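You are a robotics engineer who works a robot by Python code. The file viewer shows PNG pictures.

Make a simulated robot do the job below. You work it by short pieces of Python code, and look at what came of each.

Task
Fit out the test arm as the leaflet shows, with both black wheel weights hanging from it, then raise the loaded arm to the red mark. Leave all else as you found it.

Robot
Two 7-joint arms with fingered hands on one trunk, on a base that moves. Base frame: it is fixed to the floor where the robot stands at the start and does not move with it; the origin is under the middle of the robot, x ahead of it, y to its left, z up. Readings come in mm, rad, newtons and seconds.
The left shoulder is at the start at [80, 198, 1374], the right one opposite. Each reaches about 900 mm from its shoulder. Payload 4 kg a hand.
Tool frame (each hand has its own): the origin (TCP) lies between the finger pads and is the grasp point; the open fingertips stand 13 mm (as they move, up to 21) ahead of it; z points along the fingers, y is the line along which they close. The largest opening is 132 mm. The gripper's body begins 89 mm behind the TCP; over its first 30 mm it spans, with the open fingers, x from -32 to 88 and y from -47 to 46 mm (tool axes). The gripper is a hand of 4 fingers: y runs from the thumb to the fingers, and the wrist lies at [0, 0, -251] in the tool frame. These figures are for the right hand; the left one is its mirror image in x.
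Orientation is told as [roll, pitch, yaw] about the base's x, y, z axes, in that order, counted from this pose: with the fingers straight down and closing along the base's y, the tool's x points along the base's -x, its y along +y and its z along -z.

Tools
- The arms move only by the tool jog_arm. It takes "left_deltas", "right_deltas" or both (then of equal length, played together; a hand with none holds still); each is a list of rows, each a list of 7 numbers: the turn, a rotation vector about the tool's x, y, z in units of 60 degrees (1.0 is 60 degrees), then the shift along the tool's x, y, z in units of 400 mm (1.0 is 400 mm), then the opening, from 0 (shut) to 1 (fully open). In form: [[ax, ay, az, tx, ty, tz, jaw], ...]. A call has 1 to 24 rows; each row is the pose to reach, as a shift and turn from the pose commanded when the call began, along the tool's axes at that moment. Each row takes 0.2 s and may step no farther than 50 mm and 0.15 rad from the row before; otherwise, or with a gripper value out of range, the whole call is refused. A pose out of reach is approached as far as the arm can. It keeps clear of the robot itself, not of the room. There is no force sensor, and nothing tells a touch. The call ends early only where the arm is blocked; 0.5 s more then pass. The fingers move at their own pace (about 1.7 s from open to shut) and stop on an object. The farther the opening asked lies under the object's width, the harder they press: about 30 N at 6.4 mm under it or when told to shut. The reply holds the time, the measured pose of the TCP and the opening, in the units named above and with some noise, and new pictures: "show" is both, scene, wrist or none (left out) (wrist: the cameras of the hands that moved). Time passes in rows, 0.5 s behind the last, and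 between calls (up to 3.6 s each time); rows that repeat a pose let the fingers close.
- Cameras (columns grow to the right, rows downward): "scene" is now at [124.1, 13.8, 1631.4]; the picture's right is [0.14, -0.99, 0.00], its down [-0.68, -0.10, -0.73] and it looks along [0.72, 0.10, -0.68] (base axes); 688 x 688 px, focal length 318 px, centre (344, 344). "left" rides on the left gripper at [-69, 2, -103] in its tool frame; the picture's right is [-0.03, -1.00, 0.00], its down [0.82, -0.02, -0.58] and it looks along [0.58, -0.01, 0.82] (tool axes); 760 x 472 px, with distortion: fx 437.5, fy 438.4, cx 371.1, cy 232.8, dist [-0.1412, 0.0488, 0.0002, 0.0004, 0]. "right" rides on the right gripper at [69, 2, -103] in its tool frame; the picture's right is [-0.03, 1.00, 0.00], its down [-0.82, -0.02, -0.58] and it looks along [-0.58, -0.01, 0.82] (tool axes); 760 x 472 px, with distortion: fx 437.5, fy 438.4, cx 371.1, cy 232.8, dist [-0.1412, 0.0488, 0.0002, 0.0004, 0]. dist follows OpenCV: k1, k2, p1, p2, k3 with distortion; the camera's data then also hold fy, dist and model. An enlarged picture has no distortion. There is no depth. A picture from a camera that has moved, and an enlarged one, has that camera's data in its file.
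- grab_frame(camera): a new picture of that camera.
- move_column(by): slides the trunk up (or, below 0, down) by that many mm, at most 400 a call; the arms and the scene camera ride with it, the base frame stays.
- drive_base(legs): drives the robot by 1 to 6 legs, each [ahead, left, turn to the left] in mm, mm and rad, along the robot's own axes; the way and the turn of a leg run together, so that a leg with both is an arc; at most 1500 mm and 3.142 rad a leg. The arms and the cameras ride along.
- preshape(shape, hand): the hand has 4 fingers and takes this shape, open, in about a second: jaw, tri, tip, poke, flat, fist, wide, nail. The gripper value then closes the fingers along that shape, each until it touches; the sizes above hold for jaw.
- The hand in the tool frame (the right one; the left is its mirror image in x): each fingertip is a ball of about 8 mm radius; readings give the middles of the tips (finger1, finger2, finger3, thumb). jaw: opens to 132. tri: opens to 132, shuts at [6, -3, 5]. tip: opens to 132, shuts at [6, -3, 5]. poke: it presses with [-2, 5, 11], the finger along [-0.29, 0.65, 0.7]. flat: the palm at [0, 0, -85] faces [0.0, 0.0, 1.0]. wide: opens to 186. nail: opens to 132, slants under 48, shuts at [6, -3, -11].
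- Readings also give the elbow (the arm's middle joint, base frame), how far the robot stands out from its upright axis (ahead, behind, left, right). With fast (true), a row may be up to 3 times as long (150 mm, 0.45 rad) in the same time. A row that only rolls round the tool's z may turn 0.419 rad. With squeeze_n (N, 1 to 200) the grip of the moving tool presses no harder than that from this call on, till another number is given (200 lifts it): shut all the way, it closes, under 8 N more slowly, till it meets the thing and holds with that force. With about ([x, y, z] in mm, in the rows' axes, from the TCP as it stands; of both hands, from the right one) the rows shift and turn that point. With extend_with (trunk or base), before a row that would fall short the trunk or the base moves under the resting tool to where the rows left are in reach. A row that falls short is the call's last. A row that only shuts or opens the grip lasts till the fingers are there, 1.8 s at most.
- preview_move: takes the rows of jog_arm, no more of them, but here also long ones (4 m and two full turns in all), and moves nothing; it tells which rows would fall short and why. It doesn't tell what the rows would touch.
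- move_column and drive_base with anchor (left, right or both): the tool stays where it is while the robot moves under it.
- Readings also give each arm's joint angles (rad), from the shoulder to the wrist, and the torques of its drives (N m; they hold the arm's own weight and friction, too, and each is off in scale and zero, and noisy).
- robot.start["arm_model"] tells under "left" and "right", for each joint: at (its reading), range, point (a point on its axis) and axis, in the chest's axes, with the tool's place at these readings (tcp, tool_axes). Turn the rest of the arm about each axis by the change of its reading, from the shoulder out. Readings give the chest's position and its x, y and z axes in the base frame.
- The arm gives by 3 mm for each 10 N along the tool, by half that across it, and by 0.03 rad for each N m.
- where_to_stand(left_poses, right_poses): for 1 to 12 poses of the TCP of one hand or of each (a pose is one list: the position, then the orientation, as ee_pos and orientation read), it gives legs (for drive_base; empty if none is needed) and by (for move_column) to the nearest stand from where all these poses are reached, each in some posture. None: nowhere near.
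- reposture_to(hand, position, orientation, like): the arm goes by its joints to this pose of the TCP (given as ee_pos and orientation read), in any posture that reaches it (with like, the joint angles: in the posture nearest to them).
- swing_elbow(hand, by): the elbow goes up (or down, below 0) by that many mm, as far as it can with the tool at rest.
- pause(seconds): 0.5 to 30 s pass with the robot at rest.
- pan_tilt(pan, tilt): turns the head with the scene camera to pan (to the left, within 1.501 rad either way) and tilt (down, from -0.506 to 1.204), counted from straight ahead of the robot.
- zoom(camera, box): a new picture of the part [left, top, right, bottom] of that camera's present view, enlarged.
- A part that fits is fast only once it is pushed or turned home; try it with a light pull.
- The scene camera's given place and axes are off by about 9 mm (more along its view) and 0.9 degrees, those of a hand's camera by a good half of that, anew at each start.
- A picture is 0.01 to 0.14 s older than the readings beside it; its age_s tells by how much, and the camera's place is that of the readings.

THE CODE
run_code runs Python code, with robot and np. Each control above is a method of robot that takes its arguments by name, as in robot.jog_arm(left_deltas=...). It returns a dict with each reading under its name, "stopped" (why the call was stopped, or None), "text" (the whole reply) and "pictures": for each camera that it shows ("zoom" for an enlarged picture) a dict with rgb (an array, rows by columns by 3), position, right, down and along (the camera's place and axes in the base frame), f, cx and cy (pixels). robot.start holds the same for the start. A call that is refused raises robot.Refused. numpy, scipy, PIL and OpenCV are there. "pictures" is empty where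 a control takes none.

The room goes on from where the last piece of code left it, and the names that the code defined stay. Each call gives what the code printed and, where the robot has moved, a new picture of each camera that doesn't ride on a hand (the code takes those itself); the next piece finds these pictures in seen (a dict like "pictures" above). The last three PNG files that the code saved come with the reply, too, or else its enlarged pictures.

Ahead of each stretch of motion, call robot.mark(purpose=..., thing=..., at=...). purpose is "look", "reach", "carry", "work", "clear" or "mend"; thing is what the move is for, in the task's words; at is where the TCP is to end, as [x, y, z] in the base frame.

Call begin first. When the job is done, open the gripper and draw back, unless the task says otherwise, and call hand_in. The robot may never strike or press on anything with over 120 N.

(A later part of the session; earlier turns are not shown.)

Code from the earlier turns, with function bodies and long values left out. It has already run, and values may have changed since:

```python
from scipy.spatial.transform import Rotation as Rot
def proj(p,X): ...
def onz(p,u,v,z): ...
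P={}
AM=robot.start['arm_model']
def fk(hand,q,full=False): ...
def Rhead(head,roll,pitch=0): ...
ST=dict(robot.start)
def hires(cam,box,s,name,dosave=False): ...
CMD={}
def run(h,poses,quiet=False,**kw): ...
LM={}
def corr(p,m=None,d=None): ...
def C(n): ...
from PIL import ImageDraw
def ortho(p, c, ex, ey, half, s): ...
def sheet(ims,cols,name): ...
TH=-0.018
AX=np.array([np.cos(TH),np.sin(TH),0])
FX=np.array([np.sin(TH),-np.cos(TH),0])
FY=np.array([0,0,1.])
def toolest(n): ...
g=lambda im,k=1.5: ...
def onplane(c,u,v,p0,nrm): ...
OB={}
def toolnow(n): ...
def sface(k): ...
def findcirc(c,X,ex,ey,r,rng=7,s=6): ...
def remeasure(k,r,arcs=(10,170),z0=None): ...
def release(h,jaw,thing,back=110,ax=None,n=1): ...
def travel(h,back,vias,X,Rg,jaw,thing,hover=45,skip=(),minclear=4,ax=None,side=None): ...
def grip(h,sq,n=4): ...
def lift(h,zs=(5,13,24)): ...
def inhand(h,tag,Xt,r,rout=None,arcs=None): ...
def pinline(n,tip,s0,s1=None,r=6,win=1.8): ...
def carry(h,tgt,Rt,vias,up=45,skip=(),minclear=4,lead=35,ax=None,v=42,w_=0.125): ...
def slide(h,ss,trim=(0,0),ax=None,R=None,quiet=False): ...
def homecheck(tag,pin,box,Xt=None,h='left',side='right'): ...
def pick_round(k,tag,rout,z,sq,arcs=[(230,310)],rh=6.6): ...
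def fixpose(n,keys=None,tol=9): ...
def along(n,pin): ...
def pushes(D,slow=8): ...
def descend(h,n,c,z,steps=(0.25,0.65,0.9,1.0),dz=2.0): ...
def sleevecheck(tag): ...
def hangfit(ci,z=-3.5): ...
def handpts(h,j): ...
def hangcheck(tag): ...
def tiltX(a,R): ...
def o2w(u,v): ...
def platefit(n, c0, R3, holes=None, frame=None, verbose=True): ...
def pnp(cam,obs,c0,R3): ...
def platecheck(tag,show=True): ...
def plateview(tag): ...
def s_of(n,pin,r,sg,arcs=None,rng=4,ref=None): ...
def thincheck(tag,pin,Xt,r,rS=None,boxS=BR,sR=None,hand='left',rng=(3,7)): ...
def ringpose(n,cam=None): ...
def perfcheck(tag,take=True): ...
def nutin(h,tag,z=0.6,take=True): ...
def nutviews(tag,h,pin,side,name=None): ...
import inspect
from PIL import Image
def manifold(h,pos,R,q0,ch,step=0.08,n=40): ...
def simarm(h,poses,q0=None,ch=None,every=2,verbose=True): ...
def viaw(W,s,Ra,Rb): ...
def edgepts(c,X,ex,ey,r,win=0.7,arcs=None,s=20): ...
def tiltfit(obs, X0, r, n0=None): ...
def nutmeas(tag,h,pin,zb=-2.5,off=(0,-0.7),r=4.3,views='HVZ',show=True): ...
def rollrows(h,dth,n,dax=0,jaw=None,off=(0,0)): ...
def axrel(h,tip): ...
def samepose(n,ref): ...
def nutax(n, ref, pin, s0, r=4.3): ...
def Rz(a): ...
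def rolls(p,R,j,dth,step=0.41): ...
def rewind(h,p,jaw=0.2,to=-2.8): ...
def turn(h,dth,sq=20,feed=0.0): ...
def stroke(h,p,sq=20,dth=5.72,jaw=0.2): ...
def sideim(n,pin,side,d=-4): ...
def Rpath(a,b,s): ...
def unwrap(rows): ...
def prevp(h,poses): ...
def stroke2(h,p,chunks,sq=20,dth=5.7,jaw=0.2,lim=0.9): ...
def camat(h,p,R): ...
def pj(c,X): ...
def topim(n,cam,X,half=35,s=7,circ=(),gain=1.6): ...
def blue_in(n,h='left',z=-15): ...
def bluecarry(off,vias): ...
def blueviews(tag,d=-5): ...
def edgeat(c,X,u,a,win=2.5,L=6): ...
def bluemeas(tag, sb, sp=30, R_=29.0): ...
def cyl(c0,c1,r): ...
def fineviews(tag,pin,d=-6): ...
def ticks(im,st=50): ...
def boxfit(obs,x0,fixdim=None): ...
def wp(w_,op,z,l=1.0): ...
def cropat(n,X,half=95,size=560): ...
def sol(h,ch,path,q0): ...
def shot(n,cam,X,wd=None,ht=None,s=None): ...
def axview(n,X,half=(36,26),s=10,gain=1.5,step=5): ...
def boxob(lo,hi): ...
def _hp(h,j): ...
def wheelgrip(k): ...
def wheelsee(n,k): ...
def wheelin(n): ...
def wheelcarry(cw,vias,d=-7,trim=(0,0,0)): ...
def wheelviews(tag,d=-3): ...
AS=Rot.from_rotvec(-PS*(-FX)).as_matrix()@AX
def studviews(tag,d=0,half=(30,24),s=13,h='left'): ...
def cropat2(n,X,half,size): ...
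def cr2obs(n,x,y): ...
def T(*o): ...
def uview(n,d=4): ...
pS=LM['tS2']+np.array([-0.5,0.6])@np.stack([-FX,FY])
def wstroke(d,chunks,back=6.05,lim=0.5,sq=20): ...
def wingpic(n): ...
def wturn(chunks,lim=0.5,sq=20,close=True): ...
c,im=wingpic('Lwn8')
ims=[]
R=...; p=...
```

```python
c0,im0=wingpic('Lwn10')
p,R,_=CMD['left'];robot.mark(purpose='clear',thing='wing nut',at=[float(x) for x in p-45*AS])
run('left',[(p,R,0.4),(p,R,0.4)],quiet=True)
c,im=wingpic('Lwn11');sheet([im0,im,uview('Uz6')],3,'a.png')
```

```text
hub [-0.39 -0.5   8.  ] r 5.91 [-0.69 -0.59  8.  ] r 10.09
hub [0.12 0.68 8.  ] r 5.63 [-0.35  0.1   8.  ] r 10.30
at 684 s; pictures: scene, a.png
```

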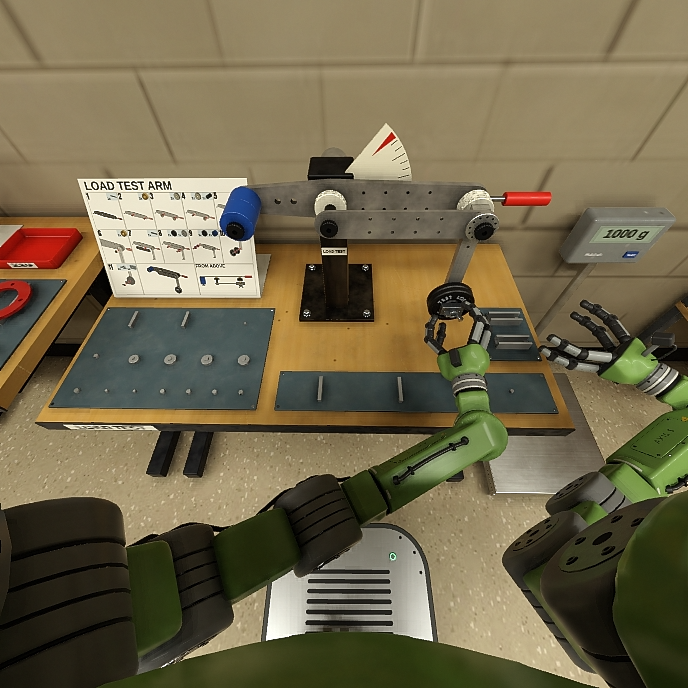

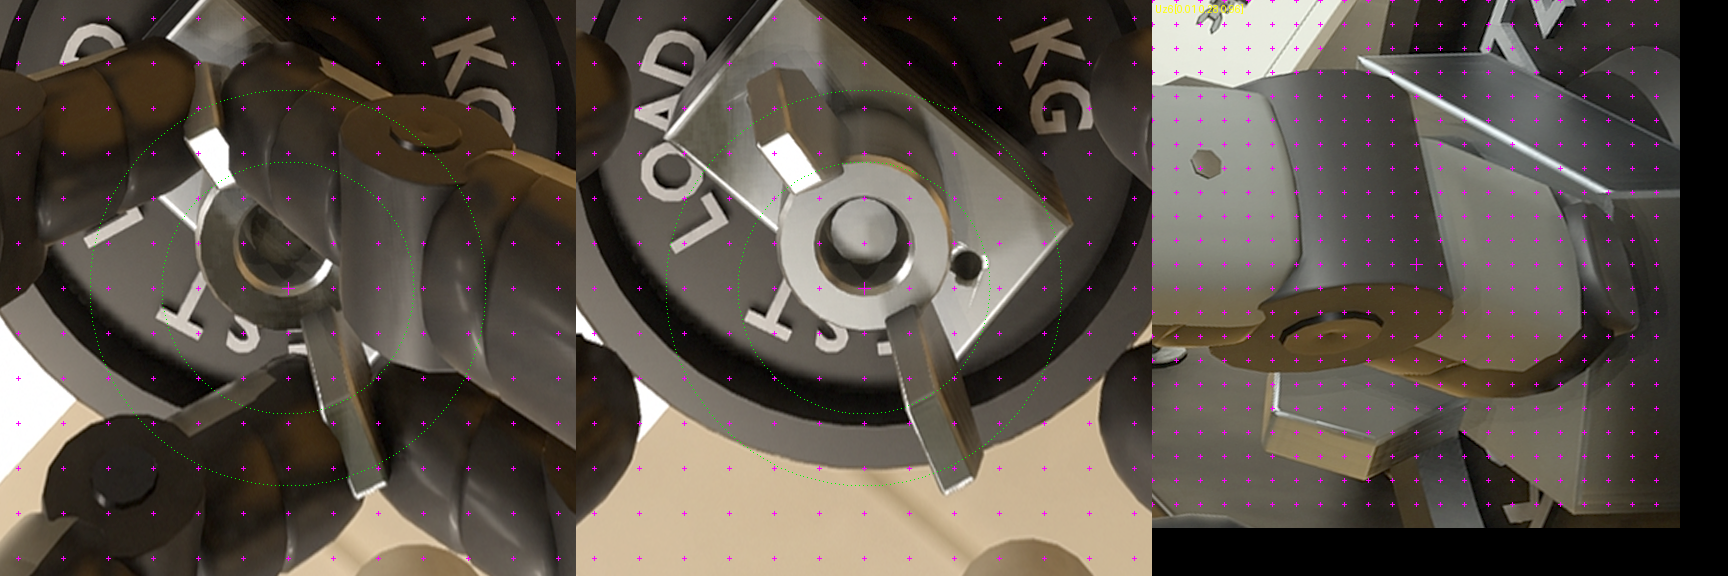

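```python
hires('scene',[300,110,415,225],12,'Zdial');hires('scene',[450,170,565,250],6,'Zhandle')
Image.fromarray(g(P['Zdial']['rgb'],1.1)).resize((1000,1000)).save('a.png');Image.fromarray(g(P['Zhandle']['rgb'],1.2)).save('b.png')
print({k:np.round(v,1).tolist() for k,v in LM.items()})
Xd=np.array([958,330,1090.]);cands=[]
for n,p in P.items():
    try:
        c=C(n);uv=proj(c,Xd);H_,W_=p['rgb'].shape[:2];d=np.linalg.norm(Xd-c['position'])
        if 10<uv[0]<W_-10 and 10<uv[1]<H_-10 and (Xd-c['position'])@c['along']>0: cands.append((round(float(c['f']/d),1),n,np.round(c['position']).tolist()))
    except Exception as e: pass
cands.sort(key=lambda x:-x[0]);print(cands[:25])
```

```text
{'b1': [937.4, 490.6, 1030.0], 'b2': [936.9, 460.6, 1030.0], 'fBL': [755.2, 515.9, 707.4], 'fBR': [744.8, -86.9, 707.4], 'fFL': [671.4, 517.2, 707.5], 'fFR': [661.1, -85.2, 707.4], 'fTL': [1159.3, 1023.0, 964.6], 'fTR': [1151.2, 603.9, 965.2], 'g1': [934.7, 331.0, 1014.2], 'g2': [934.1, 291.1, 1014.1], 'g3': [933.4, 251.2, 1014.1], 'g4': [932.8, 211.3, 1014.1], 'h1': [934.8, 331.0, 1046.1], 'h2': [934.1, 291.1, 1046.1], 'h3': [933.4, 251.2, 1046.1], 'h4': [932.8, 211.3, 1046.1], 'hh': [712.3, 160.5, 742.8], 'hs1': [713.4, 219.9, 737.2], 'hs2': [713.2, 200.1, 738.9], 'k1': [916.5, 65.2, 700.8], 'k2': [908.4, 256.7, 700.8], 'k3': [1035.5, 7.3, 700.8], 'k4': [795.3, 393.7, 700.8], 'k5': [894.0, 359.8, 700.8], 'k6': [953.4, 528.2, 700.8], 'k7': [923.1, 545.6, 700.8], 'lBL': [955.6, 417.9, 890.1], 'lBR': [954.5, 362.4, 890.3], 'lTL': [956.2, 418.6, 909.4], 'lTR': [954.7, 362.5, 910.0], 'mBL': [962.2, 1020.8, 707.4], 'mBR': [955.2, 568.0, 707.4], 'mFL': [680.0, 1025.7, 707.4], 'mFR': [671.8, 572.5, 707.4], 'red': [954.3, 318.4, 1099.5], 'tL': [850.7, 551.8, 1030.2], 'tM': [853.2, 392.3, 1030.2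], 'tR': [840.8, 133.2, 1030.3], 'wBL': [950.9, 13.9, 707.4], 'wFL': [797.4, 16.1, 707.4], 'wFR': [795.5, -97.7, 707.4], 'bushC': [709.0, 488.6, 717.6], 'htip': [715.3, 363.4, 772.3], 'nutL': [705.1, 33.5, 721.9], 'nutR': [707.8, -22.9, 722.0], 'tS': [827.0, 133.1, 830.8], 'tS2': [832.7, 133.2, 828.5]}
[(6.0, 'Zdial', [378.0, 361.0, 1358.0]), (5.0, 'L22', [810.0, 396.0, 1105.0]), (4.6, 'Gn1b', [724.0, 469.0, 1032.0]), (4.3, 'R6', [583.0, -143.0, 1035.0]), (4.3, 'R9', [582.0, -144.0, 1035.0]), (4.3, 'V10', [583.0, -144.0, 1035.0]), (4.3, 'R15', [583.0, -142.0, 1036.0]), (4.3, 'V25', [584.0, -142.0, 1036.0]), (4.3, 'V26', [584.0, -142.0, 1035.0]), (4.3, 'V30', [584.0, -143.0, 1035.0]), (4.3, 'V31', [584.0, -143.0, 1035.0]), (4.3, 'V41', [582.0, -143.0, 1035.0]), (4.3, 'V42', [582.0, -143.0, 1034.0]), (4.3, 'V43', [582.0, -144.0, 1034.0]), (4.3, 'V44', [582.0, -144.0, 1034.0]), (4.3, 'V48', [582.0, -143.0, 1034.0]), (4.3, 'V49', [582.0, -143.0, 1034.0]), (4.3, 'R50', [582.0, -144.0, 1035.0]), (4.3, 'R51', [584.0, -143.0, 1036.0]), (4.3, 'V55', [583.0, -142.0, 1035.0]), (4.3, 'V56', [583.0, -142.0, 1035.0]), (4.3, 'V57', [583.0, -142.0, 1035.0]), (4.3, 'V58', [583.0, -143.0, 1036.0]), (4.3, 'V59', [583.0, -143.0, 1036.0]), (4.3, 'V61', [582.0, -143.0, 1036.0])]
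at 684 s; pictures: a.png, b.png
```

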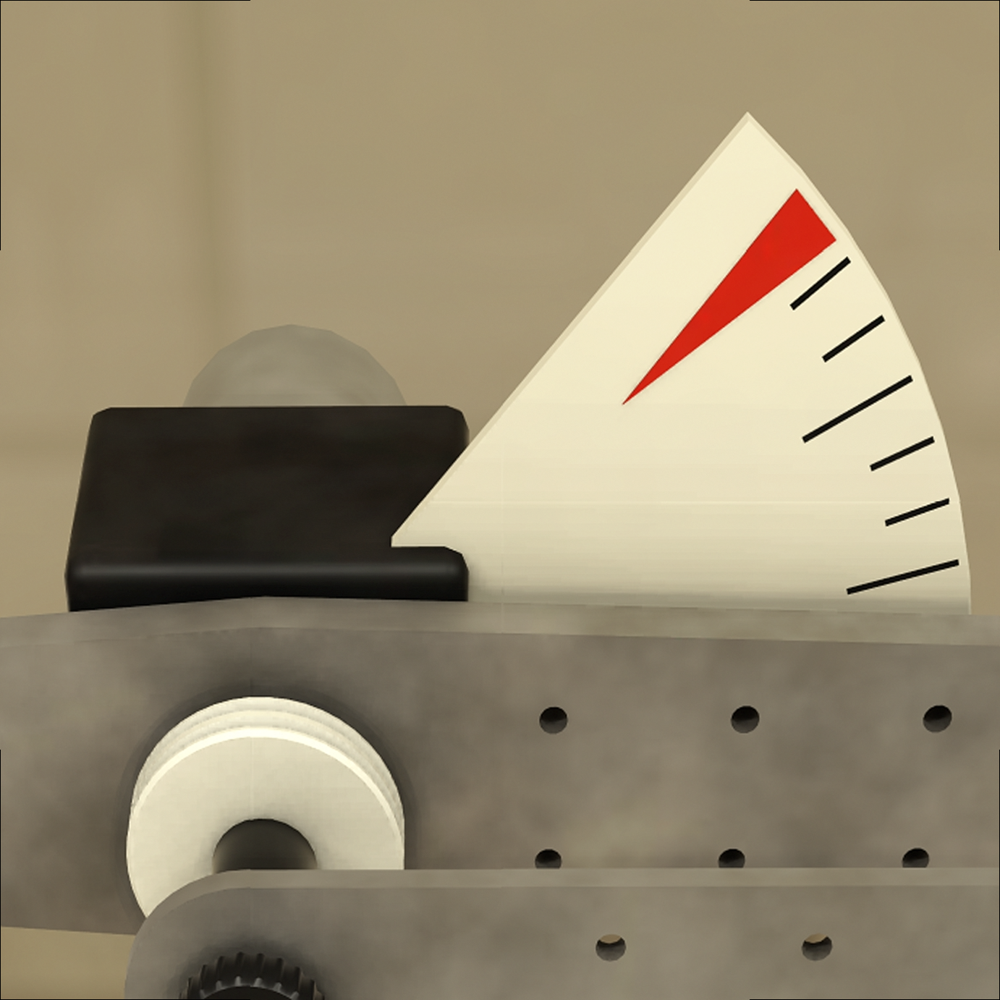

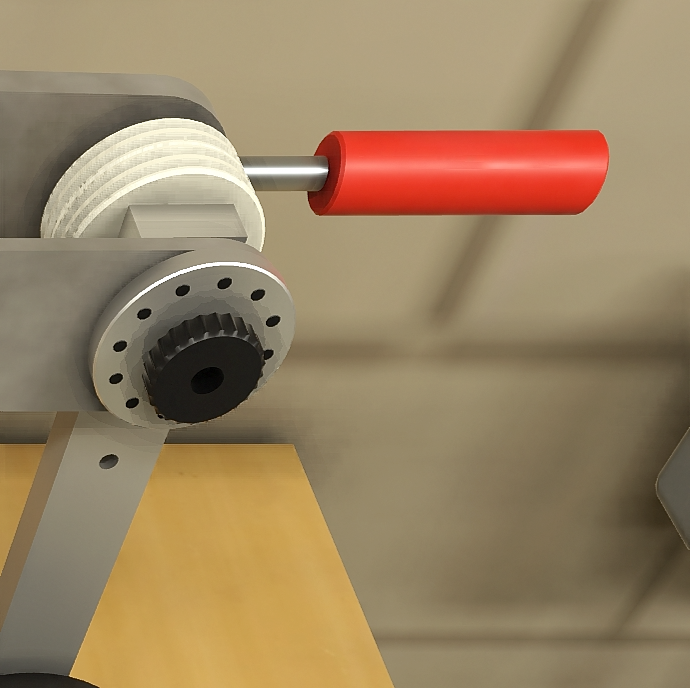

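```python
piv=LM['tM']+82.8*AX
sD=(LM['red']-piv)@AX;print('dial behind arm face',sD)
def dialview(n,s=sD,half=(125,110),sc=4.2):
    c=C(n);P0=piv+s*AX;ctr=P0+75*FX+60*FY;im=ortho(c,ctr,FX,FY,half,sc);I=Image.fromarray(g(im,1.1));d=ImageDraw.Draw(I);W,H=I.size
    px=lambda a,r:(W/2+(r*np.cos(a)-75)*sc,H/2-(r*np.sin(a)-60)*sc)
    for a in range(0,65,5):
        d.line([px(np.radians(a),160),px(np.radians(a),178)],fill=(0,0,255));d.text(px(np.radians(a),181),str(a),fill=(0,0,255))
    x,y=px(0,0);d.line([x-6,y,x+6,y],fill=(255,0,255));d.line([x,y-6,x,y+6],fill=(255,0,255))
    return np.array(I)
Image.fromarray(dialview('Zdial')).save('a.png')
def ang(n,u,v,s=sD):
    X_=onplane(C(n),u,v,piv+s*AX,AX) if True else None;d=X_-piv;return round(float(np.degrees(np.arctan2(d@FY,d@FX))),2),round(float(np.hypot(d@FY,d@FX)),1)
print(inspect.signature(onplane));k=P['Zdial']['rgb'].shape[0]/1000
for nm,uv in(('red tip',(622,405)),('red a',(797,189)),('red b',(836,240)),('t40',(849,260)),('t40i',(792,307)),('t35',(883,319)),('t30',(911,379)),('t30i',(804,440)),('t25',(933,440)),('t20',(949,501)),('t15',(958,563)),('t15i',(848,592)),('corner',(749,121))):
    print(nm,ang('Zdial',uv[0]*k,uv[1]*k))
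```

```text
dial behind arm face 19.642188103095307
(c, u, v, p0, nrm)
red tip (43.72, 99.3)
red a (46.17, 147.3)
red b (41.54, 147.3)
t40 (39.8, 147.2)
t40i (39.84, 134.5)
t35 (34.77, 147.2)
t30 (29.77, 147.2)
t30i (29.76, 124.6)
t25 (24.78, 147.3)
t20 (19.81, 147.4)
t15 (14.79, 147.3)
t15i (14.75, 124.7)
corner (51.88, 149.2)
at 684 s; pictures: a.png
```

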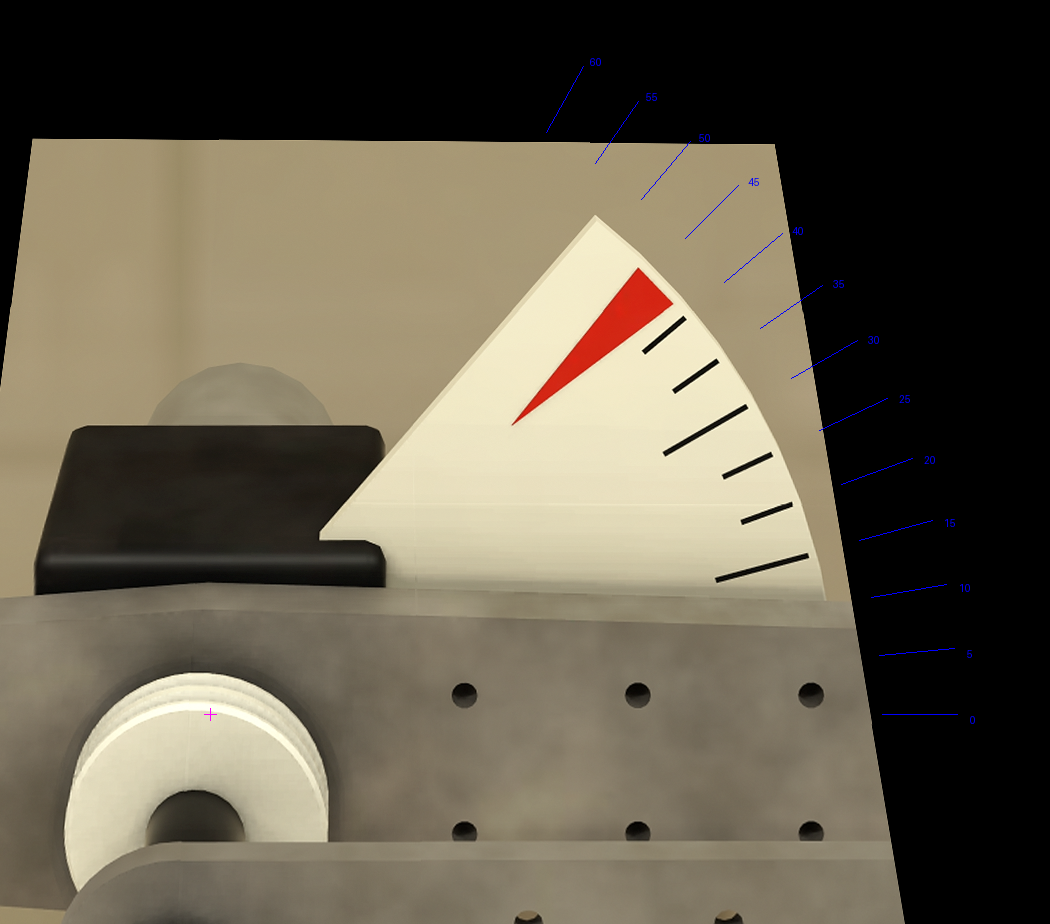

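```python
Xd=np.array([955,310,1030.]);cands=[]
for n,p in P.items():
    try:
        c=C(n);uv=proj(c,Xd);uv2=proj(c,Xd+[0,-70,0]);H_,W_=p['rgb'].shape[:2];d=np.linalg.norm(Xd-c['position'])
        if all(10<a[0]<W_-10 and 10<a[1]<H_-10 for a in(uv,uv2)) and (Xd-c['position'])@c['along']>0: cands.append((round(float(c['f']/d),1),n,np.round(c['position']).tolist()))
    except Exception as e: pass
cands.sort(key=lambda x:-x[0]);seenp=[];sel=[]
for k in cands:
    if all(np.linalg.norm(np.array(k[2])-q_)>60 for q_ in seenp): seenp.append(np.array(k[2]));sel.append(k)
print(sel)
ims=[cropat(k[1],Xd+[0,0,10],half=125,size=600) for k in sel[:5]]
for cam in('right','left'):
    pr=robot.grab_frame(camera=cam)['pictures'][cam];pr['cam']=cam;print(cam,pr['position'],proj(corr(pr),Xd))
    if cam=='right': ims.append(np.array(Image.fromarray(pr['rgb']).resize((600,373))))
sheet(ims,3,'a.png')
```

```text
[(5.7, 'Zdial', [378.0, 361.0, 1358.0]), (5.4, 'V68', [663.0, 682.0, 1108.0]), (4.5, 'R9', [582.0, -144.0, 1035.0]), (4.0, 'H58', [753.0, 335.0, 1026.0]), (3.9, 'Z55', [389.0, 432.0, 1478.0]), (3.4, 'R3', [582.0, -142.0, 1128.0]), (3.1, 'Hn2', [739.0, 467.0, 1033.0]), (2.5, 'Hu4', [731.0, 78.0, 1079.0]), (2.4, 'S3', [387.0, 434.0, 1558.0]), (2.3, 'S2', [395.0, 443.0, 1646.0]), (2.1, 'R0', [563.0, -40.0, 1232.0]), (1.8, 'S0', [124.0, 13.0, 1640.0])]
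right [ 708.6 -155.8  910. ] [ 147.3  -232.24]
left [718.9  88.5 773.8] [372.93 384.89]
at 684 s; pictures: a.png
```

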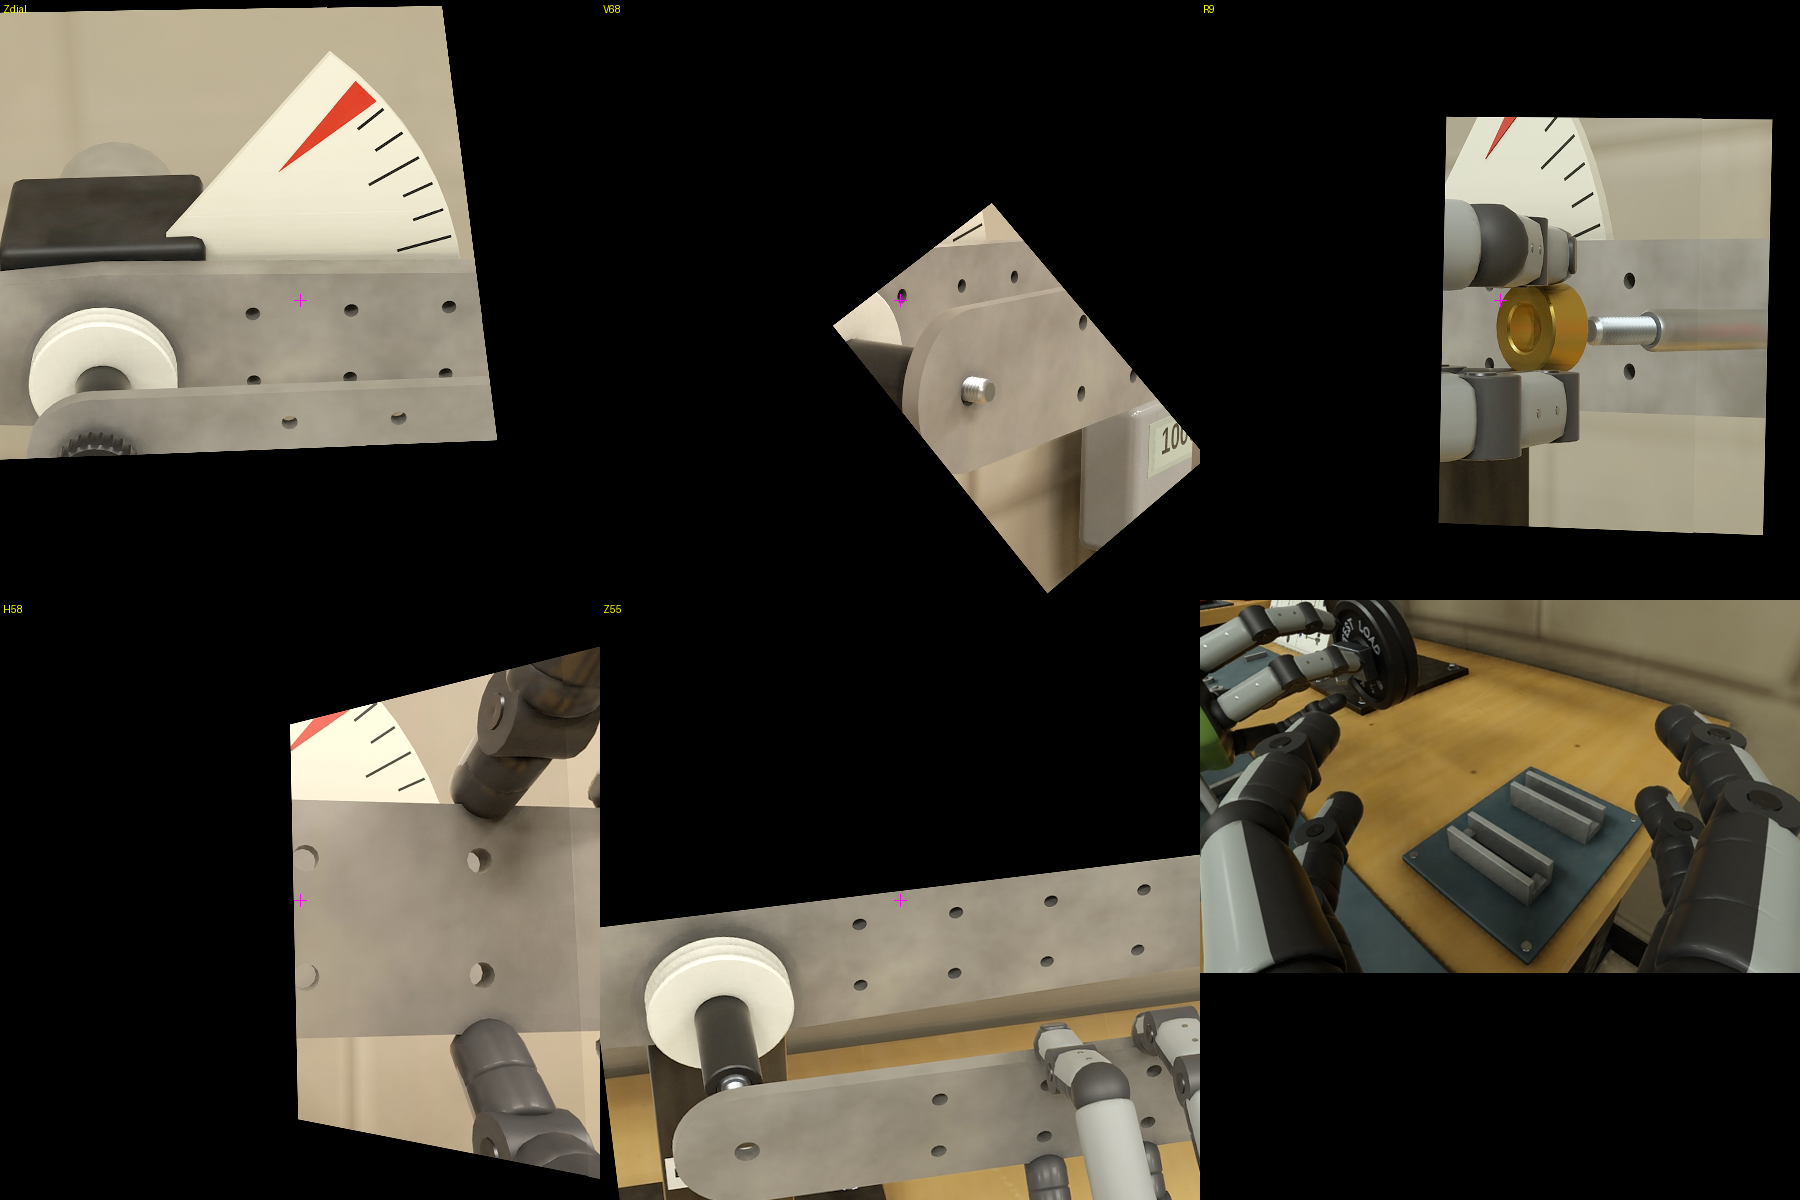

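```python
print(CMD)
r=robot.grab_frame(camera='scene')
from PIL import Image
Image.fromarray(r['pictures']['scene']['rgb']).resize((1376,1376),Image.LANCZOS).save('now.png')
print(r['text'])
```

```text
{'left': [array([820.1 , 132.92, 828.64]), array([[-0.01, -0.04,  1.  ],
       [ 0.65, -0.76, -0.02],
       [ 0.76,  0.65,  0.03]]), 0.4], 'right': [array([784.7, -89.4, 838.7]), array([[ 0.02,  0.66,  0.75],
       [ 0.02, -0.75,  0.66],
       [ 1.  ,  0.  , -0.03]]), 0.88]}
taken
at 684 s; pictures: now.png
```

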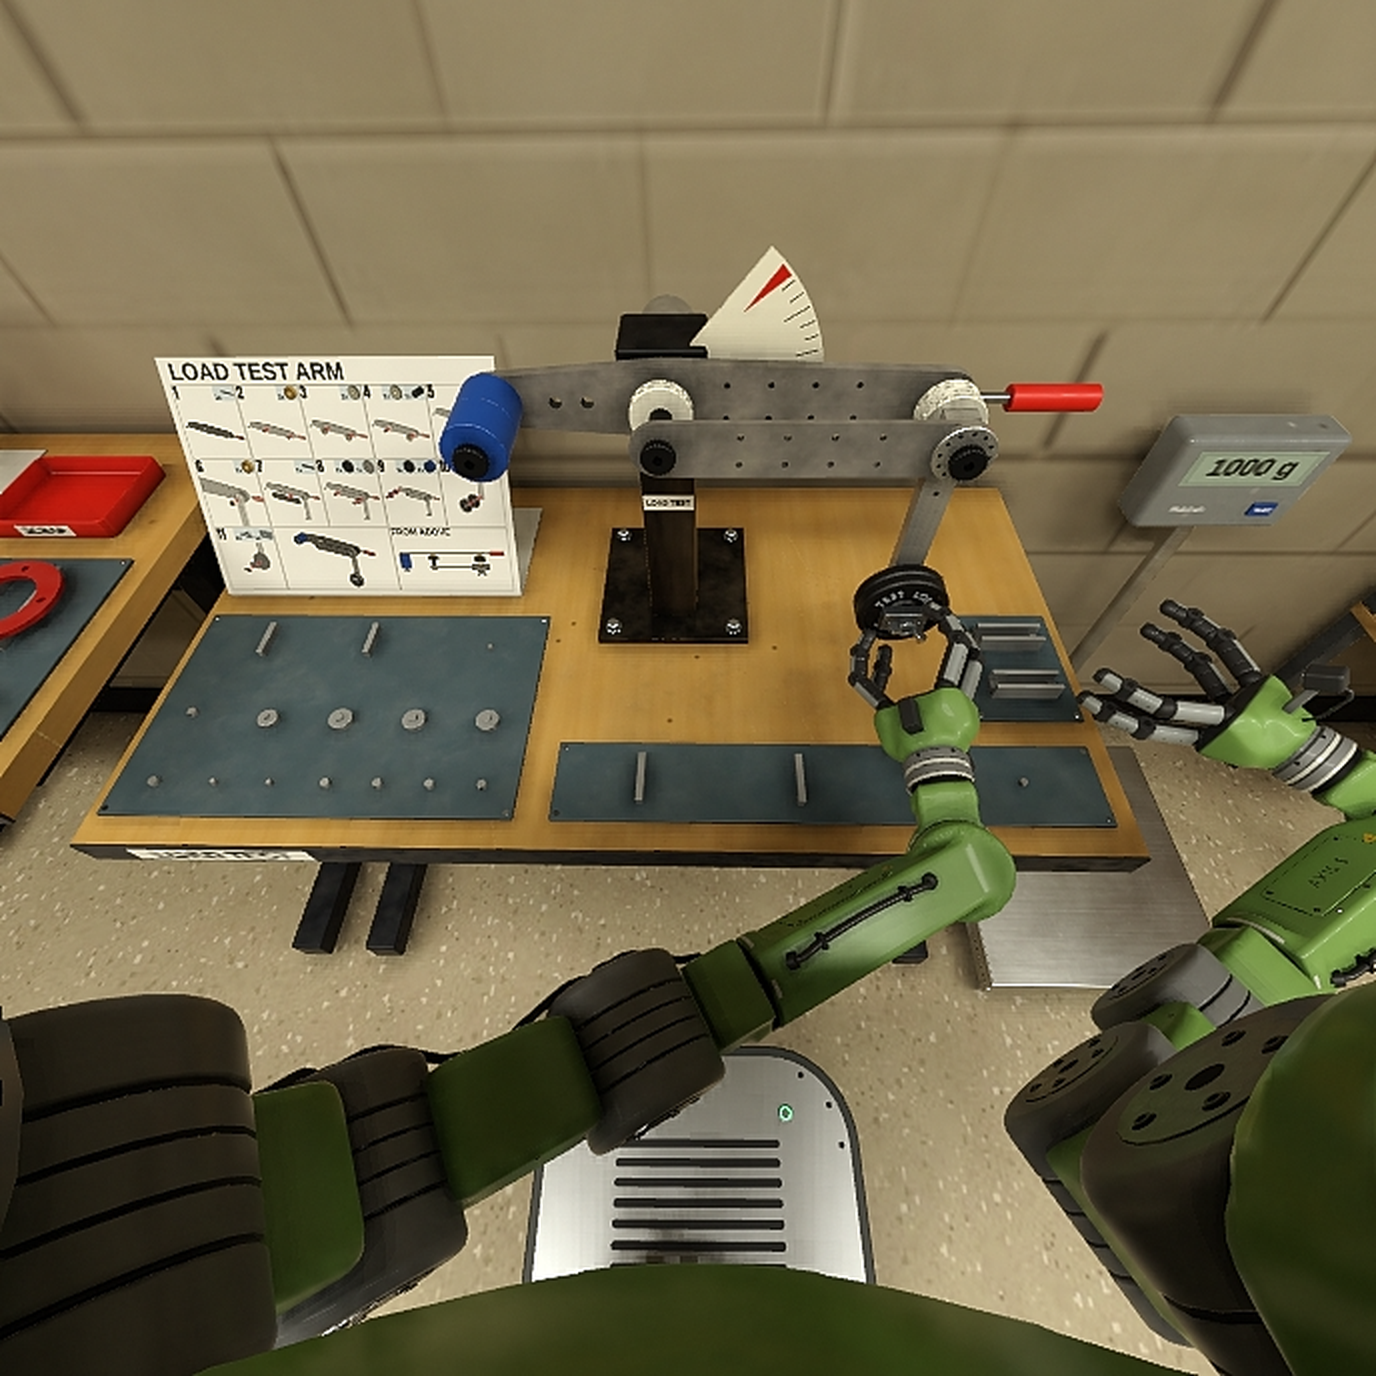

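```python
a=hires('scene',[455,170,569,227],12,'Hn0');c=C('Hn0')
b=hires('scene',[70,170,275,305],6,'Lf9')
Image.fromarray(a['rgb']).save('h0.png');Image.fromarray(b['rgb']).save('lf.png')
print(a['rgb'].shape,b['rgb'].shape)
print([k for k in P if 'andle' in k or 'dial' in k.lower()])
print(list(OB.keys()))
print(ST['left_joint angles'],ST['right_joint angles'],[k for k in ST])
```

```text
(688, 1369, 3) (810, 1230, 3)
['Zdial', 'Zhandle']
['pinL', 'pinM', 'pinR', 'arm', 'post', 'handle', 'table', 'leaflet', 'dM', 'slv', 'dR', 'pegA', 'hanger', 'cover', 'perfR', 'blues', 'nutM', 'nutRR', 'nutLL', 'slot1', 'slot2', 'stud', 'hw', 'wash']
[-1.082, 0.103, 0.855, 0.555, 1.147, 1.262, -2.698] [1.031, 0.246, 0.487, 0.962, 2.337, -2.189, 0.887] ['stopped', 'text', 'clock', 'left_ee_pos', 'left_orientation', 'left_grip_width', 'left_shape', 'left_fingertips', 'left_joint angles', 'left_joint torques', 'left_elbow', 'right_ee_pos', 'right_orientation', 'right_grip_width', 'right_shape', 'right_fingertips', 'right_joint angles', 'right_joint torques', 'right_elbow', 'trunk travel left (down, up)', 'robot x, y, heading', 'stands out', 'chest position', 'chest axes', 'head pan, tilt', 'pictures', 'arm_model', "right joints allow a turn about the tool's z of", 'left hand out of reach, approached as far as the arm can', "left joints allow a turn about the tool's z of", 'right hand out of reach, approached as far as the arm can', 'stopped in row 9 (right hand)', 'stopped in row 6 (right hand)']
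at 684 s; pictures: h0.png, lf.png
```

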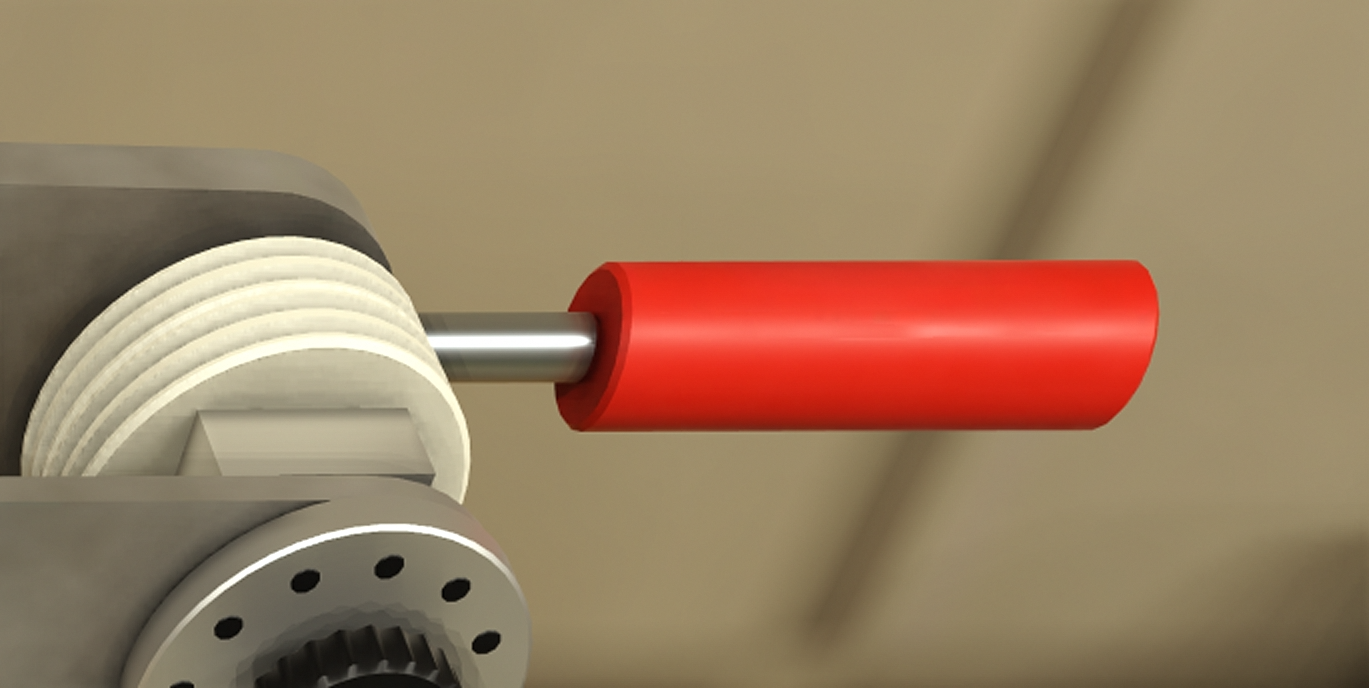

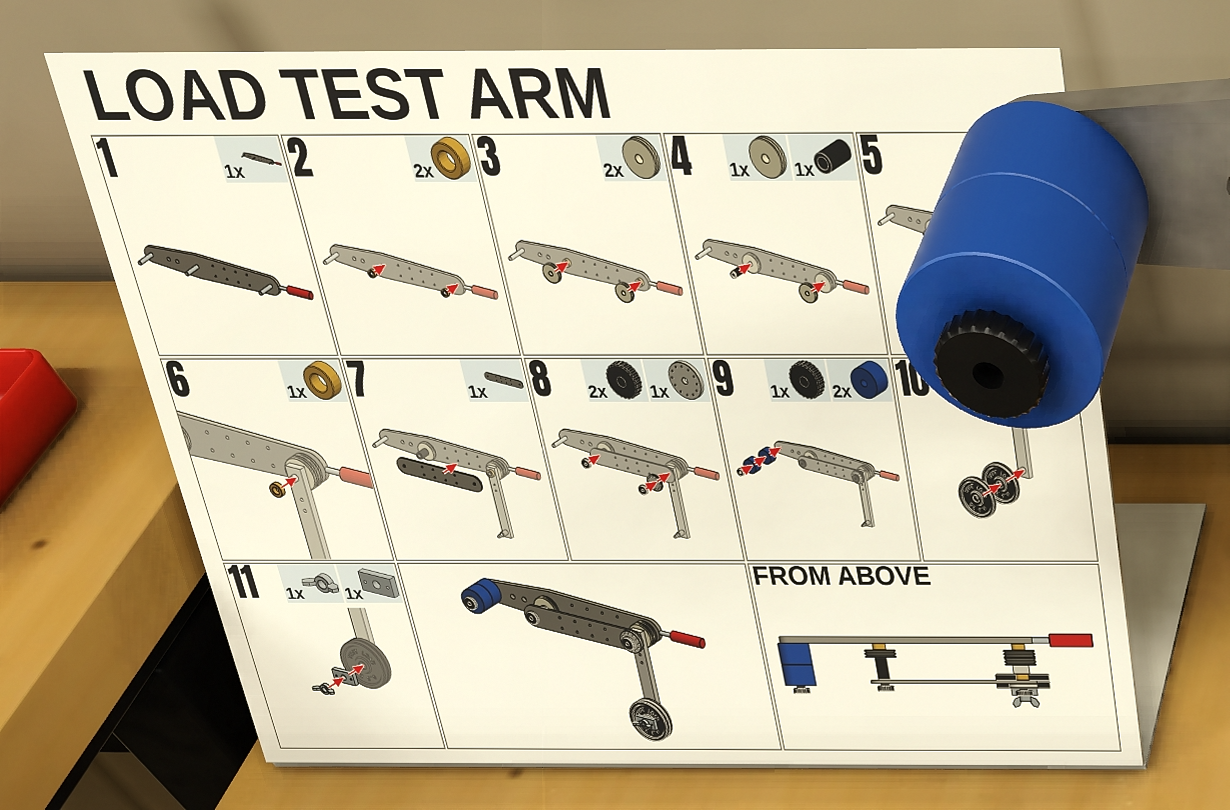

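```python
c=C('Hn0')
for nm,(u,v) in dict(inner=(590,347),outer=(1117,345),top=(850,262),bot=(850,431)).items():
    X=onz(c,u,v,1030.2);d=X-piv;print(nm,X.round(1),'AX %.1f FX %.1f FY %.1f'%(d@AX,d@FX,d@FY))
    for s in(0,6,10):
        X=onplane(c,u,v,piv+s*AX,AX);d=X-piv;print('    s',s,X.round(1),'FX %.1f FY %.1f'%(d@FX,d@FY))
print(proj(c,LM['tR']),AX,FX,FY,piv,sD)
z=P['Zhandle'];print(z['position'],z['along'],z['f'],z['rgb'].shape)
Image.fromarray(z['rgb']).save('zh.png')
```

```text
inner [ 935.7   71.6 1030.2] AX 5.5 FX 319.1 FY -0.0
    s 0 [ 930.2   74.4 1033.4] FX 316.4 FY 3.2
    s 6 [ 936.2   71.4 1029.9] FX 319.4 FY -0.3
    s 10 [ 940.2   69.3 1027.6] FX 321.3 FY -2.6
outer [ 934.4   -8.2 1030.2] AX 5.7 FX 398.9 FY -0.0
    s 0 [ 928.8   -4.4 1033.5] FX 395.3 FY 3.3
    s 6 [ 934.8   -8.4 1030. ] FX 399.1 FY -0.2
    s 10 [ 938.7  -11.  1027.7] FX 401.7 FY -2.5
top [ 958.8   24.4 1030.2] AX 29.4 FX 365.8 FY -0.0
    s 0 [ 929.7   41.3 1046.6] FX 349.5 FY 16.4
    s 6 [ 935.6   37.9 1043.3] FX 352.8 FY 13.1
    s 10 [ 939.5   35.6 1041. ] FX 355.0 FY 10.8
bot [ 912.2   39.7 1030.2] AX -17.5 FX 351.5 FY -0.0
    s 0 [ 929.4   29.3 1019.6] FX 361.5 FY -10.6
    s 6 [ 935.4   25.7 1016. ] FX 365.0 FY -14.3
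    s 10 [ 939.3   23.3 1013.5] FX 367.3 FY -16.7
[342.38 728.03] [ 1.   -0.02  0.  ] [-0.02 -1.    0.  ] [0. 0. 1.] [ 935.94  390.76 1030.22] 19.642188103095307
[ 377.2  361.6 1349.5] [ 0.58  0.   -0.81] 1906.9 (688, 690, 3)
at 684 s; pictures: zh.png
```

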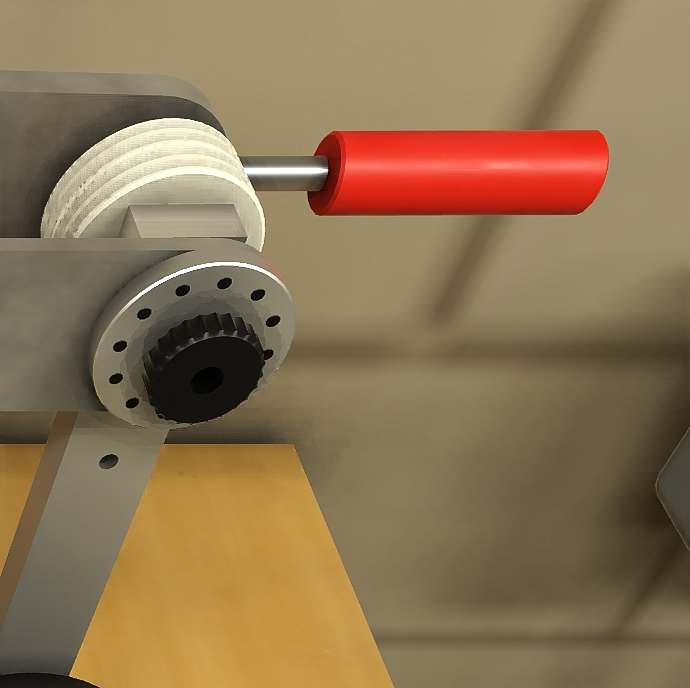

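```python
print(AM['right']['range']);print(ST['chest position'],ST['right_elbow'],ST['left_elbow'],ST['trunk travel left (down, up)'])
print(np.round(fk('right',np.array(ST['right_joint angles']),True)[2]))
def hpose(th,r=362,roll=1.5*np.pi,pitch=0,dz=0):
    Rr=Rot.from_rotvec(-th*AX).as_matrix()
    R=Rr@Rhead(TH,roll,pitch);p=piv+5.5*AX+Rr@(r*FX)+dz*R[:,2]
    return p,R
print(hpose(0)[0],hpose(np.radians(44))[0]);print(hpose(0)[1])
ch0=np.array(ST['chest position'])
for roll in(1.5*np.pi,0.5*np.pi):
  for dx,dy,dz in[(0,0,0),(0,0,200),(-150,0,0),(-150,0,150),(-150,0,280),(-250,0,150)]:
    ch=ch0+[dx,dy,dz];print('roll',round(roll,2),dx,dy,dz)
    p0,R0_=hpose(0,roll=roll)
    path=[('via',np.array([800,-40,950])+np.array([dx,0,dz])*0.5,Rhead(0.35,(np.pi+roll)/2,0)),('pre',p0-70*AX,R0_),('grip',p0,R0_)]+[('%d'%a,*hpose(np.radians(a),roll=roll)) for a in(22,46)]
    sol('right',ch,path,ST['right_joint angles'])
```

```text
[[-1.8675, 1.8675], [-1.15192, 2.16421], [-0.45379, 1.65806], [0.03491, 2.56563], [-2.86234, 2.86234], [-2.86234, 2.86234], [-3.00197, 3.00197]]
[267.3, 362.4, 1109.4] [436.9, 12.5, 846.4] [426.3, 406.4, 872.3] [-521.0, 319.0]
[[  77. -198.  100.]
 [  78. -198.    0.]
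 [  99. -233. -163.]
 [ 170. -352. -263.]
 [ 223. -439. -287.]
 [ 328. -616. -261.]
 [ 381. -570. -263.]]
[ 934.92   28.72 1030.22] [ 936.75  130.31 1281.69]
[[-0.02 -0.    1.  ]
 [-1.   -0.   -0.02]
 [ 0.   -1.    0.  ]]
roll 4.71 0 0 0
   via     [ 0.93 -0.27  0.88  1.48  1.88 -1.57  1.78] err 0 rear [  51. -162.] elb [394. 100. 831.]
   pre     [ 0.45 -0.58  1.26  1.59  0.87 -0.94  2.93] err 0 rear [  -5. -158.] elb [383. 146. 861.]
   grip    [ 0.37 -0.36  1.28  1.29  0.77 -0.83  2.92] err 0 rear [  22. -177.] elb [434. 130. 879.]
   22      [ 0.3  -0.07  1.35  1.29  0.66 -1.21  2.91] err 0 rear [  67. -195.] elb [498. 117. 928.]
   46      [ 0.06  0.37  1.31  1.19  0.5  -1.54  2.78] err 0 rear [ 138. -202.] elb [ 568.  151. 1007.]
roll 4.71 0 0 200
   via     [ 0.93 -0.27  0.7   1.39  1.94 -1.53  1.49] err 0 rear [  51. -163.] elb [ 381.  117. 1010.]
   pre     [ 0.45 -0.55  0.82  1.47  1.36 -0.54  2.09] err 0 rear [  -2. -160.] elb [ 337.  168. 1015.]
   grip    [ 0.37 -0.37  0.89  1.17  1.34 -0.43  2.05] err 0 rear [  22. -176.] elb [ 397.  144. 1026.]
   22      [ 0.3  -0.5   1.28  1.23  0.75 -0.6   2.38] err 0 rear [   1. -174.] elb [ 406.  146. 1068.]
   46      [ 0.06 -0.25  1.22  1.47  0.33 -1.02  2.57] err 0 rear [  36. -196.] elb [ 461.  157. 1081.]
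roll 4.71 -150 0 0
   via     [ 0.78 -0.1   0.84  1.29  1.76 -1.4   1.69] err 0 rear [  66. -187.] elb [284.  77. 844.]
   pre     [ 0.3  -0.1   1.29  0.88  0.71 -0.66  2.84] err 0 rear [  63. -193.] elb [342. 119. 915.]
   grip    [ 0.26  0.22  1.19  0.53  0.73 -0.51  2.71] err 0 rear [ 113. -208.] elb [396. 110. 954.]
   22      [ 0.21  0.45  1.17  0.62  0.51 -0.81  2.73] err 0 rear [ 150. -213.] elb [ 429.  114. 1004.]
   46      [ 0.04  0.81  1.01  0.66  0.32 -1.07  2.61] err 0 rear [ 200. -203.] elb [ 470.  153. 1072.]
roll 4.71 -150 0 150
   via     [ 0.78 -0.09  0.7   1.24  1.82 -1.36  1.48] err 0 rear [  67. -187.] elb [273.  87. 975.]
   pre     [ 0.3  -0.14  1.05  0.81  1.18 -0.37  2.17] err 0 rear [  55. -191.] elb [ 320.  125. 1019.]
   grip    [ 0.26  0.21  0.83  0.6   1.34 -0.3   1.96] err 0 rear [ 112. -207.] elb [ 387.  113. 1043.]
   22      [ 0.21  0.16  1.26  0.46  0.67 -0.43  2.34] err 0 rear [ 105. -204.] elb [ 390.  123. 1105.]
   46      [ 0.04  0.37  1.14  0.73  0.24 -0.78  2.51] err 0 rear [ 138. -201.] elb [ 425.  155. 1129.]
roll 4.71 -150 0 280
   via     [ 0.78 -0.05  0.57  1.15  1.9  -1.34  1.28] err 0 rear [  72. -192.] elb [ 271.   90. 1094.]
   pre     [ 0.3   0.17  0.3   1.02  1.93 -0.34  1.37] err 0 rear [ 105. -207.] elb [ 326.  124. 1091.]
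   grip    [ 0.26  0.59 -0.02  0.79  2.36 -0.37  0.94] err 0 rear [ 168. -222.] elb [ 403.  109. 1129.]
   22      [ 0.21  0.17  0.91  0.58  1.23 -0.24  1.66] err 0 rear [ 105. -204.] elb [ 384.  124. 1176.]
   46      [ 0.04  0.11  1.29  0.49  0.17 -0.37  2.36] err 0 rear [  96. -199.] elb [ 385.  156. 1229.]
roll 4.71 -250 0 150
   via     [ 0.7   0.05  0.65  1.11  1.78 -1.26  1.41] err 0 rear [  85. -204.] elb [206.  71. 987.]
   pre     [ 0.25  0.4   0.63  0.6   1.4  -0.27  1.88] err 0 rear [ 141. -214.] elb [ 316.  109. 1049.]
   grip    [ 0.22  1.12 -0.16  0.44  2.36 -0.31  0.92] err 0 rear [ 225. -231.] elb [ 397.   97. 1119.]
   22      [ 0.18  0.82  0.72  0.12  1.12 -0.21  1.75] err 0 rear [ 198. -219.] elb [ 382.  113. 1175.]
   46      [ 0.03  0.91  0.64  0.48  0.17 -0.53  2.44] err 0 rear [ 210. -203.] elb [ 396.  154. 1189.]
roll 1.57 0 0 0
   via     [ 0.93 -0.14  0.65  1.65  1.87 -1.58  0.28] err 0 rear [  63. -179.] elb [398.  94. 814.]
   pre     [ 0.45 -0.23  0.75  1.93  0.84 -1.12 -0.03] err 0 rear [  43. -181.] elb [414. 131. 818.]
   grip    [ 0.37 -0.05  0.73  1.7   0.74 -1.01 -0.05] err 0 rear [  71. -195.] elb [463. 119. 834.]
   22      [ 0.3   0.17  0.94  1.6   0.7  -1.37 -0.12] err 0 rear [ 106. -207.] elb [532. 107. 903.]
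   46      [ 0.06  0.5   1.06  1.39  0.54 -1.66 -0.31] err 0 rear [ 159. -203.] elb [594. 149. 997.]
roll 1.57 0 0 200
   via     [ 0.93 -0.16  0.48  1.54  1.93 -1.53 -0.03] err 0 rear [  62. -177.] elb [382. 116. 996.]
   pre     [ 0.45 -0.29  0.33  1.81  1.19 -0.59 -0.83] err 0 rear [  35. -177.] elb [341. 167. 982.]
   grip    [ 0.37 -0.08  0.3   1.61  1.09 -0.5  -0.78] err 0 rear [  66. -193.] elb [400. 143. 986.]
   22      [ 0.3  -0.1   0.57  1.76  0.66 -0.82 -0.52] err 0 rear [  61. -193.] elb [ 432.  138. 1009.]
   46      [ 0.06 -0.    0.82  1.76  0.37 -1.18 -0.51] err 0 rear [  77. -198.] elb [ 491.  156. 1053.]
roll 1.57 -150 0 0
   via     [ 0.78  0.03  0.6   1.48  1.74 -1.41  0.19] err 0 rear [  81. -201.] elb [289.  72. 827.]
   pre     [ 0.3   0.22  0.6   1.46  0.65 -0.88 -0.08] err 0 rear [ 113. -209.] elb [371. 110. 858.]
   grip    [ 0.26  0.46  0.49  1.21  0.61 -0.73 -0.16] err 0 rear [ 150. -217.] elb [419. 104. 891.]
   22      [ 0.21  0.65  0.62  1.16  0.52 -1.02 -0.28] err 0 rear [ 177. -219.] elb [461. 107. 960.]
   46      [ 0.04  0.93  0.67  1.    0.36 -1.2  -0.49] err 0 rear [ 212. -204.] elb [ 496.  152. 1049.]
roll 1.57 -150 0 150
   via     [ 0.78  0.01  0.48  1.41  1.8  -1.37 -0.04] err 0 rear [  79. -199.] elb [275.  85. 961.]
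   pre     [ 0.3   0.13  0.39  1.37  0.86 -0.5  -0.56] err 0 rear [  99. -205.] elb [327. 124. 966.]
   grip    [ 0.26  0.41  0.27  1.11  0.94 -0.38 -0.72] err 0 rear [ 142. -215.] elb [389. 112. 998.]
   22      [ 0.21  0.4   0.54  1.19  0.53 -0.68 -0.51] err 0 rear [ 142. -212.] elb [ 412.  118. 1035.]
   46      [ 0.04  0.54  0.68  1.17  0.29 -0.96 -0.57] err 0 rear [ 164. -202.] elb [ 452.  154. 1092.]
roll 1.57 -150 0 280
   via     [ 0.78  0.03  0.38  1.3   1.88 -1.34 -0.25] err 0 rear [  82. -202.] elb [ 271.   90. 1082.]
   pre     [ 0.3   0.28  0.05  1.19  1.82 -0.33 -1.66] err 0 rear [ 123. -212.] elb [ 324.  124. 1081.]
   grip    [ 0.26  0.61 -0.06  0.81  2.35 -0.37 -2.19] err 0 rear [ 170. -223.] elb [ 402.  109. 1128.]
   22      [ 0.21  0.22  0.72  0.78  0.98 -0.28 -1.21] err 0 rear [ 113. -206.] elb [ 384.  124. 1155.]
   46      [ 0.04  0.17  1.02  0.8   0.18 -0.5  -0.73] err 0 rear [ 107. -199.] elb [ 393.  156. 1197.]
roll 1.57 -250 0 150
   via     [ 0.7   0.15  0.43  1.27  1.76 -1.27 -0.11] err 0 rear [  97. -214.] elb [208.  69. 973.]
   pre     [ 0.25  0.54  0.2   0.98  1.05 -0.32 -0.87] err 0 rear [ 162. -219.] elb [ 316.  109. 1018.]
   grip    [ 0.22  1.12 -0.18  0.45  2.35 -0.31 -2.21] err 0 rear [ 226. -231.] elb [ 396.   97. 1119.]
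   22      [ 0.18  0.8   0.61  0.33  0.83 -0.26 -1.07] err 0 rear [ 196. -219.] elb [ 382.  113. 1151.]
   46      [ 0.03  0.93  0.52  0.62  0.18 -0.58 -0.69] err 0 rear [ 213. -203.] elb [ 401.  154. 1176.]
at 684 s; pictures: none, as the robot has not moved
```

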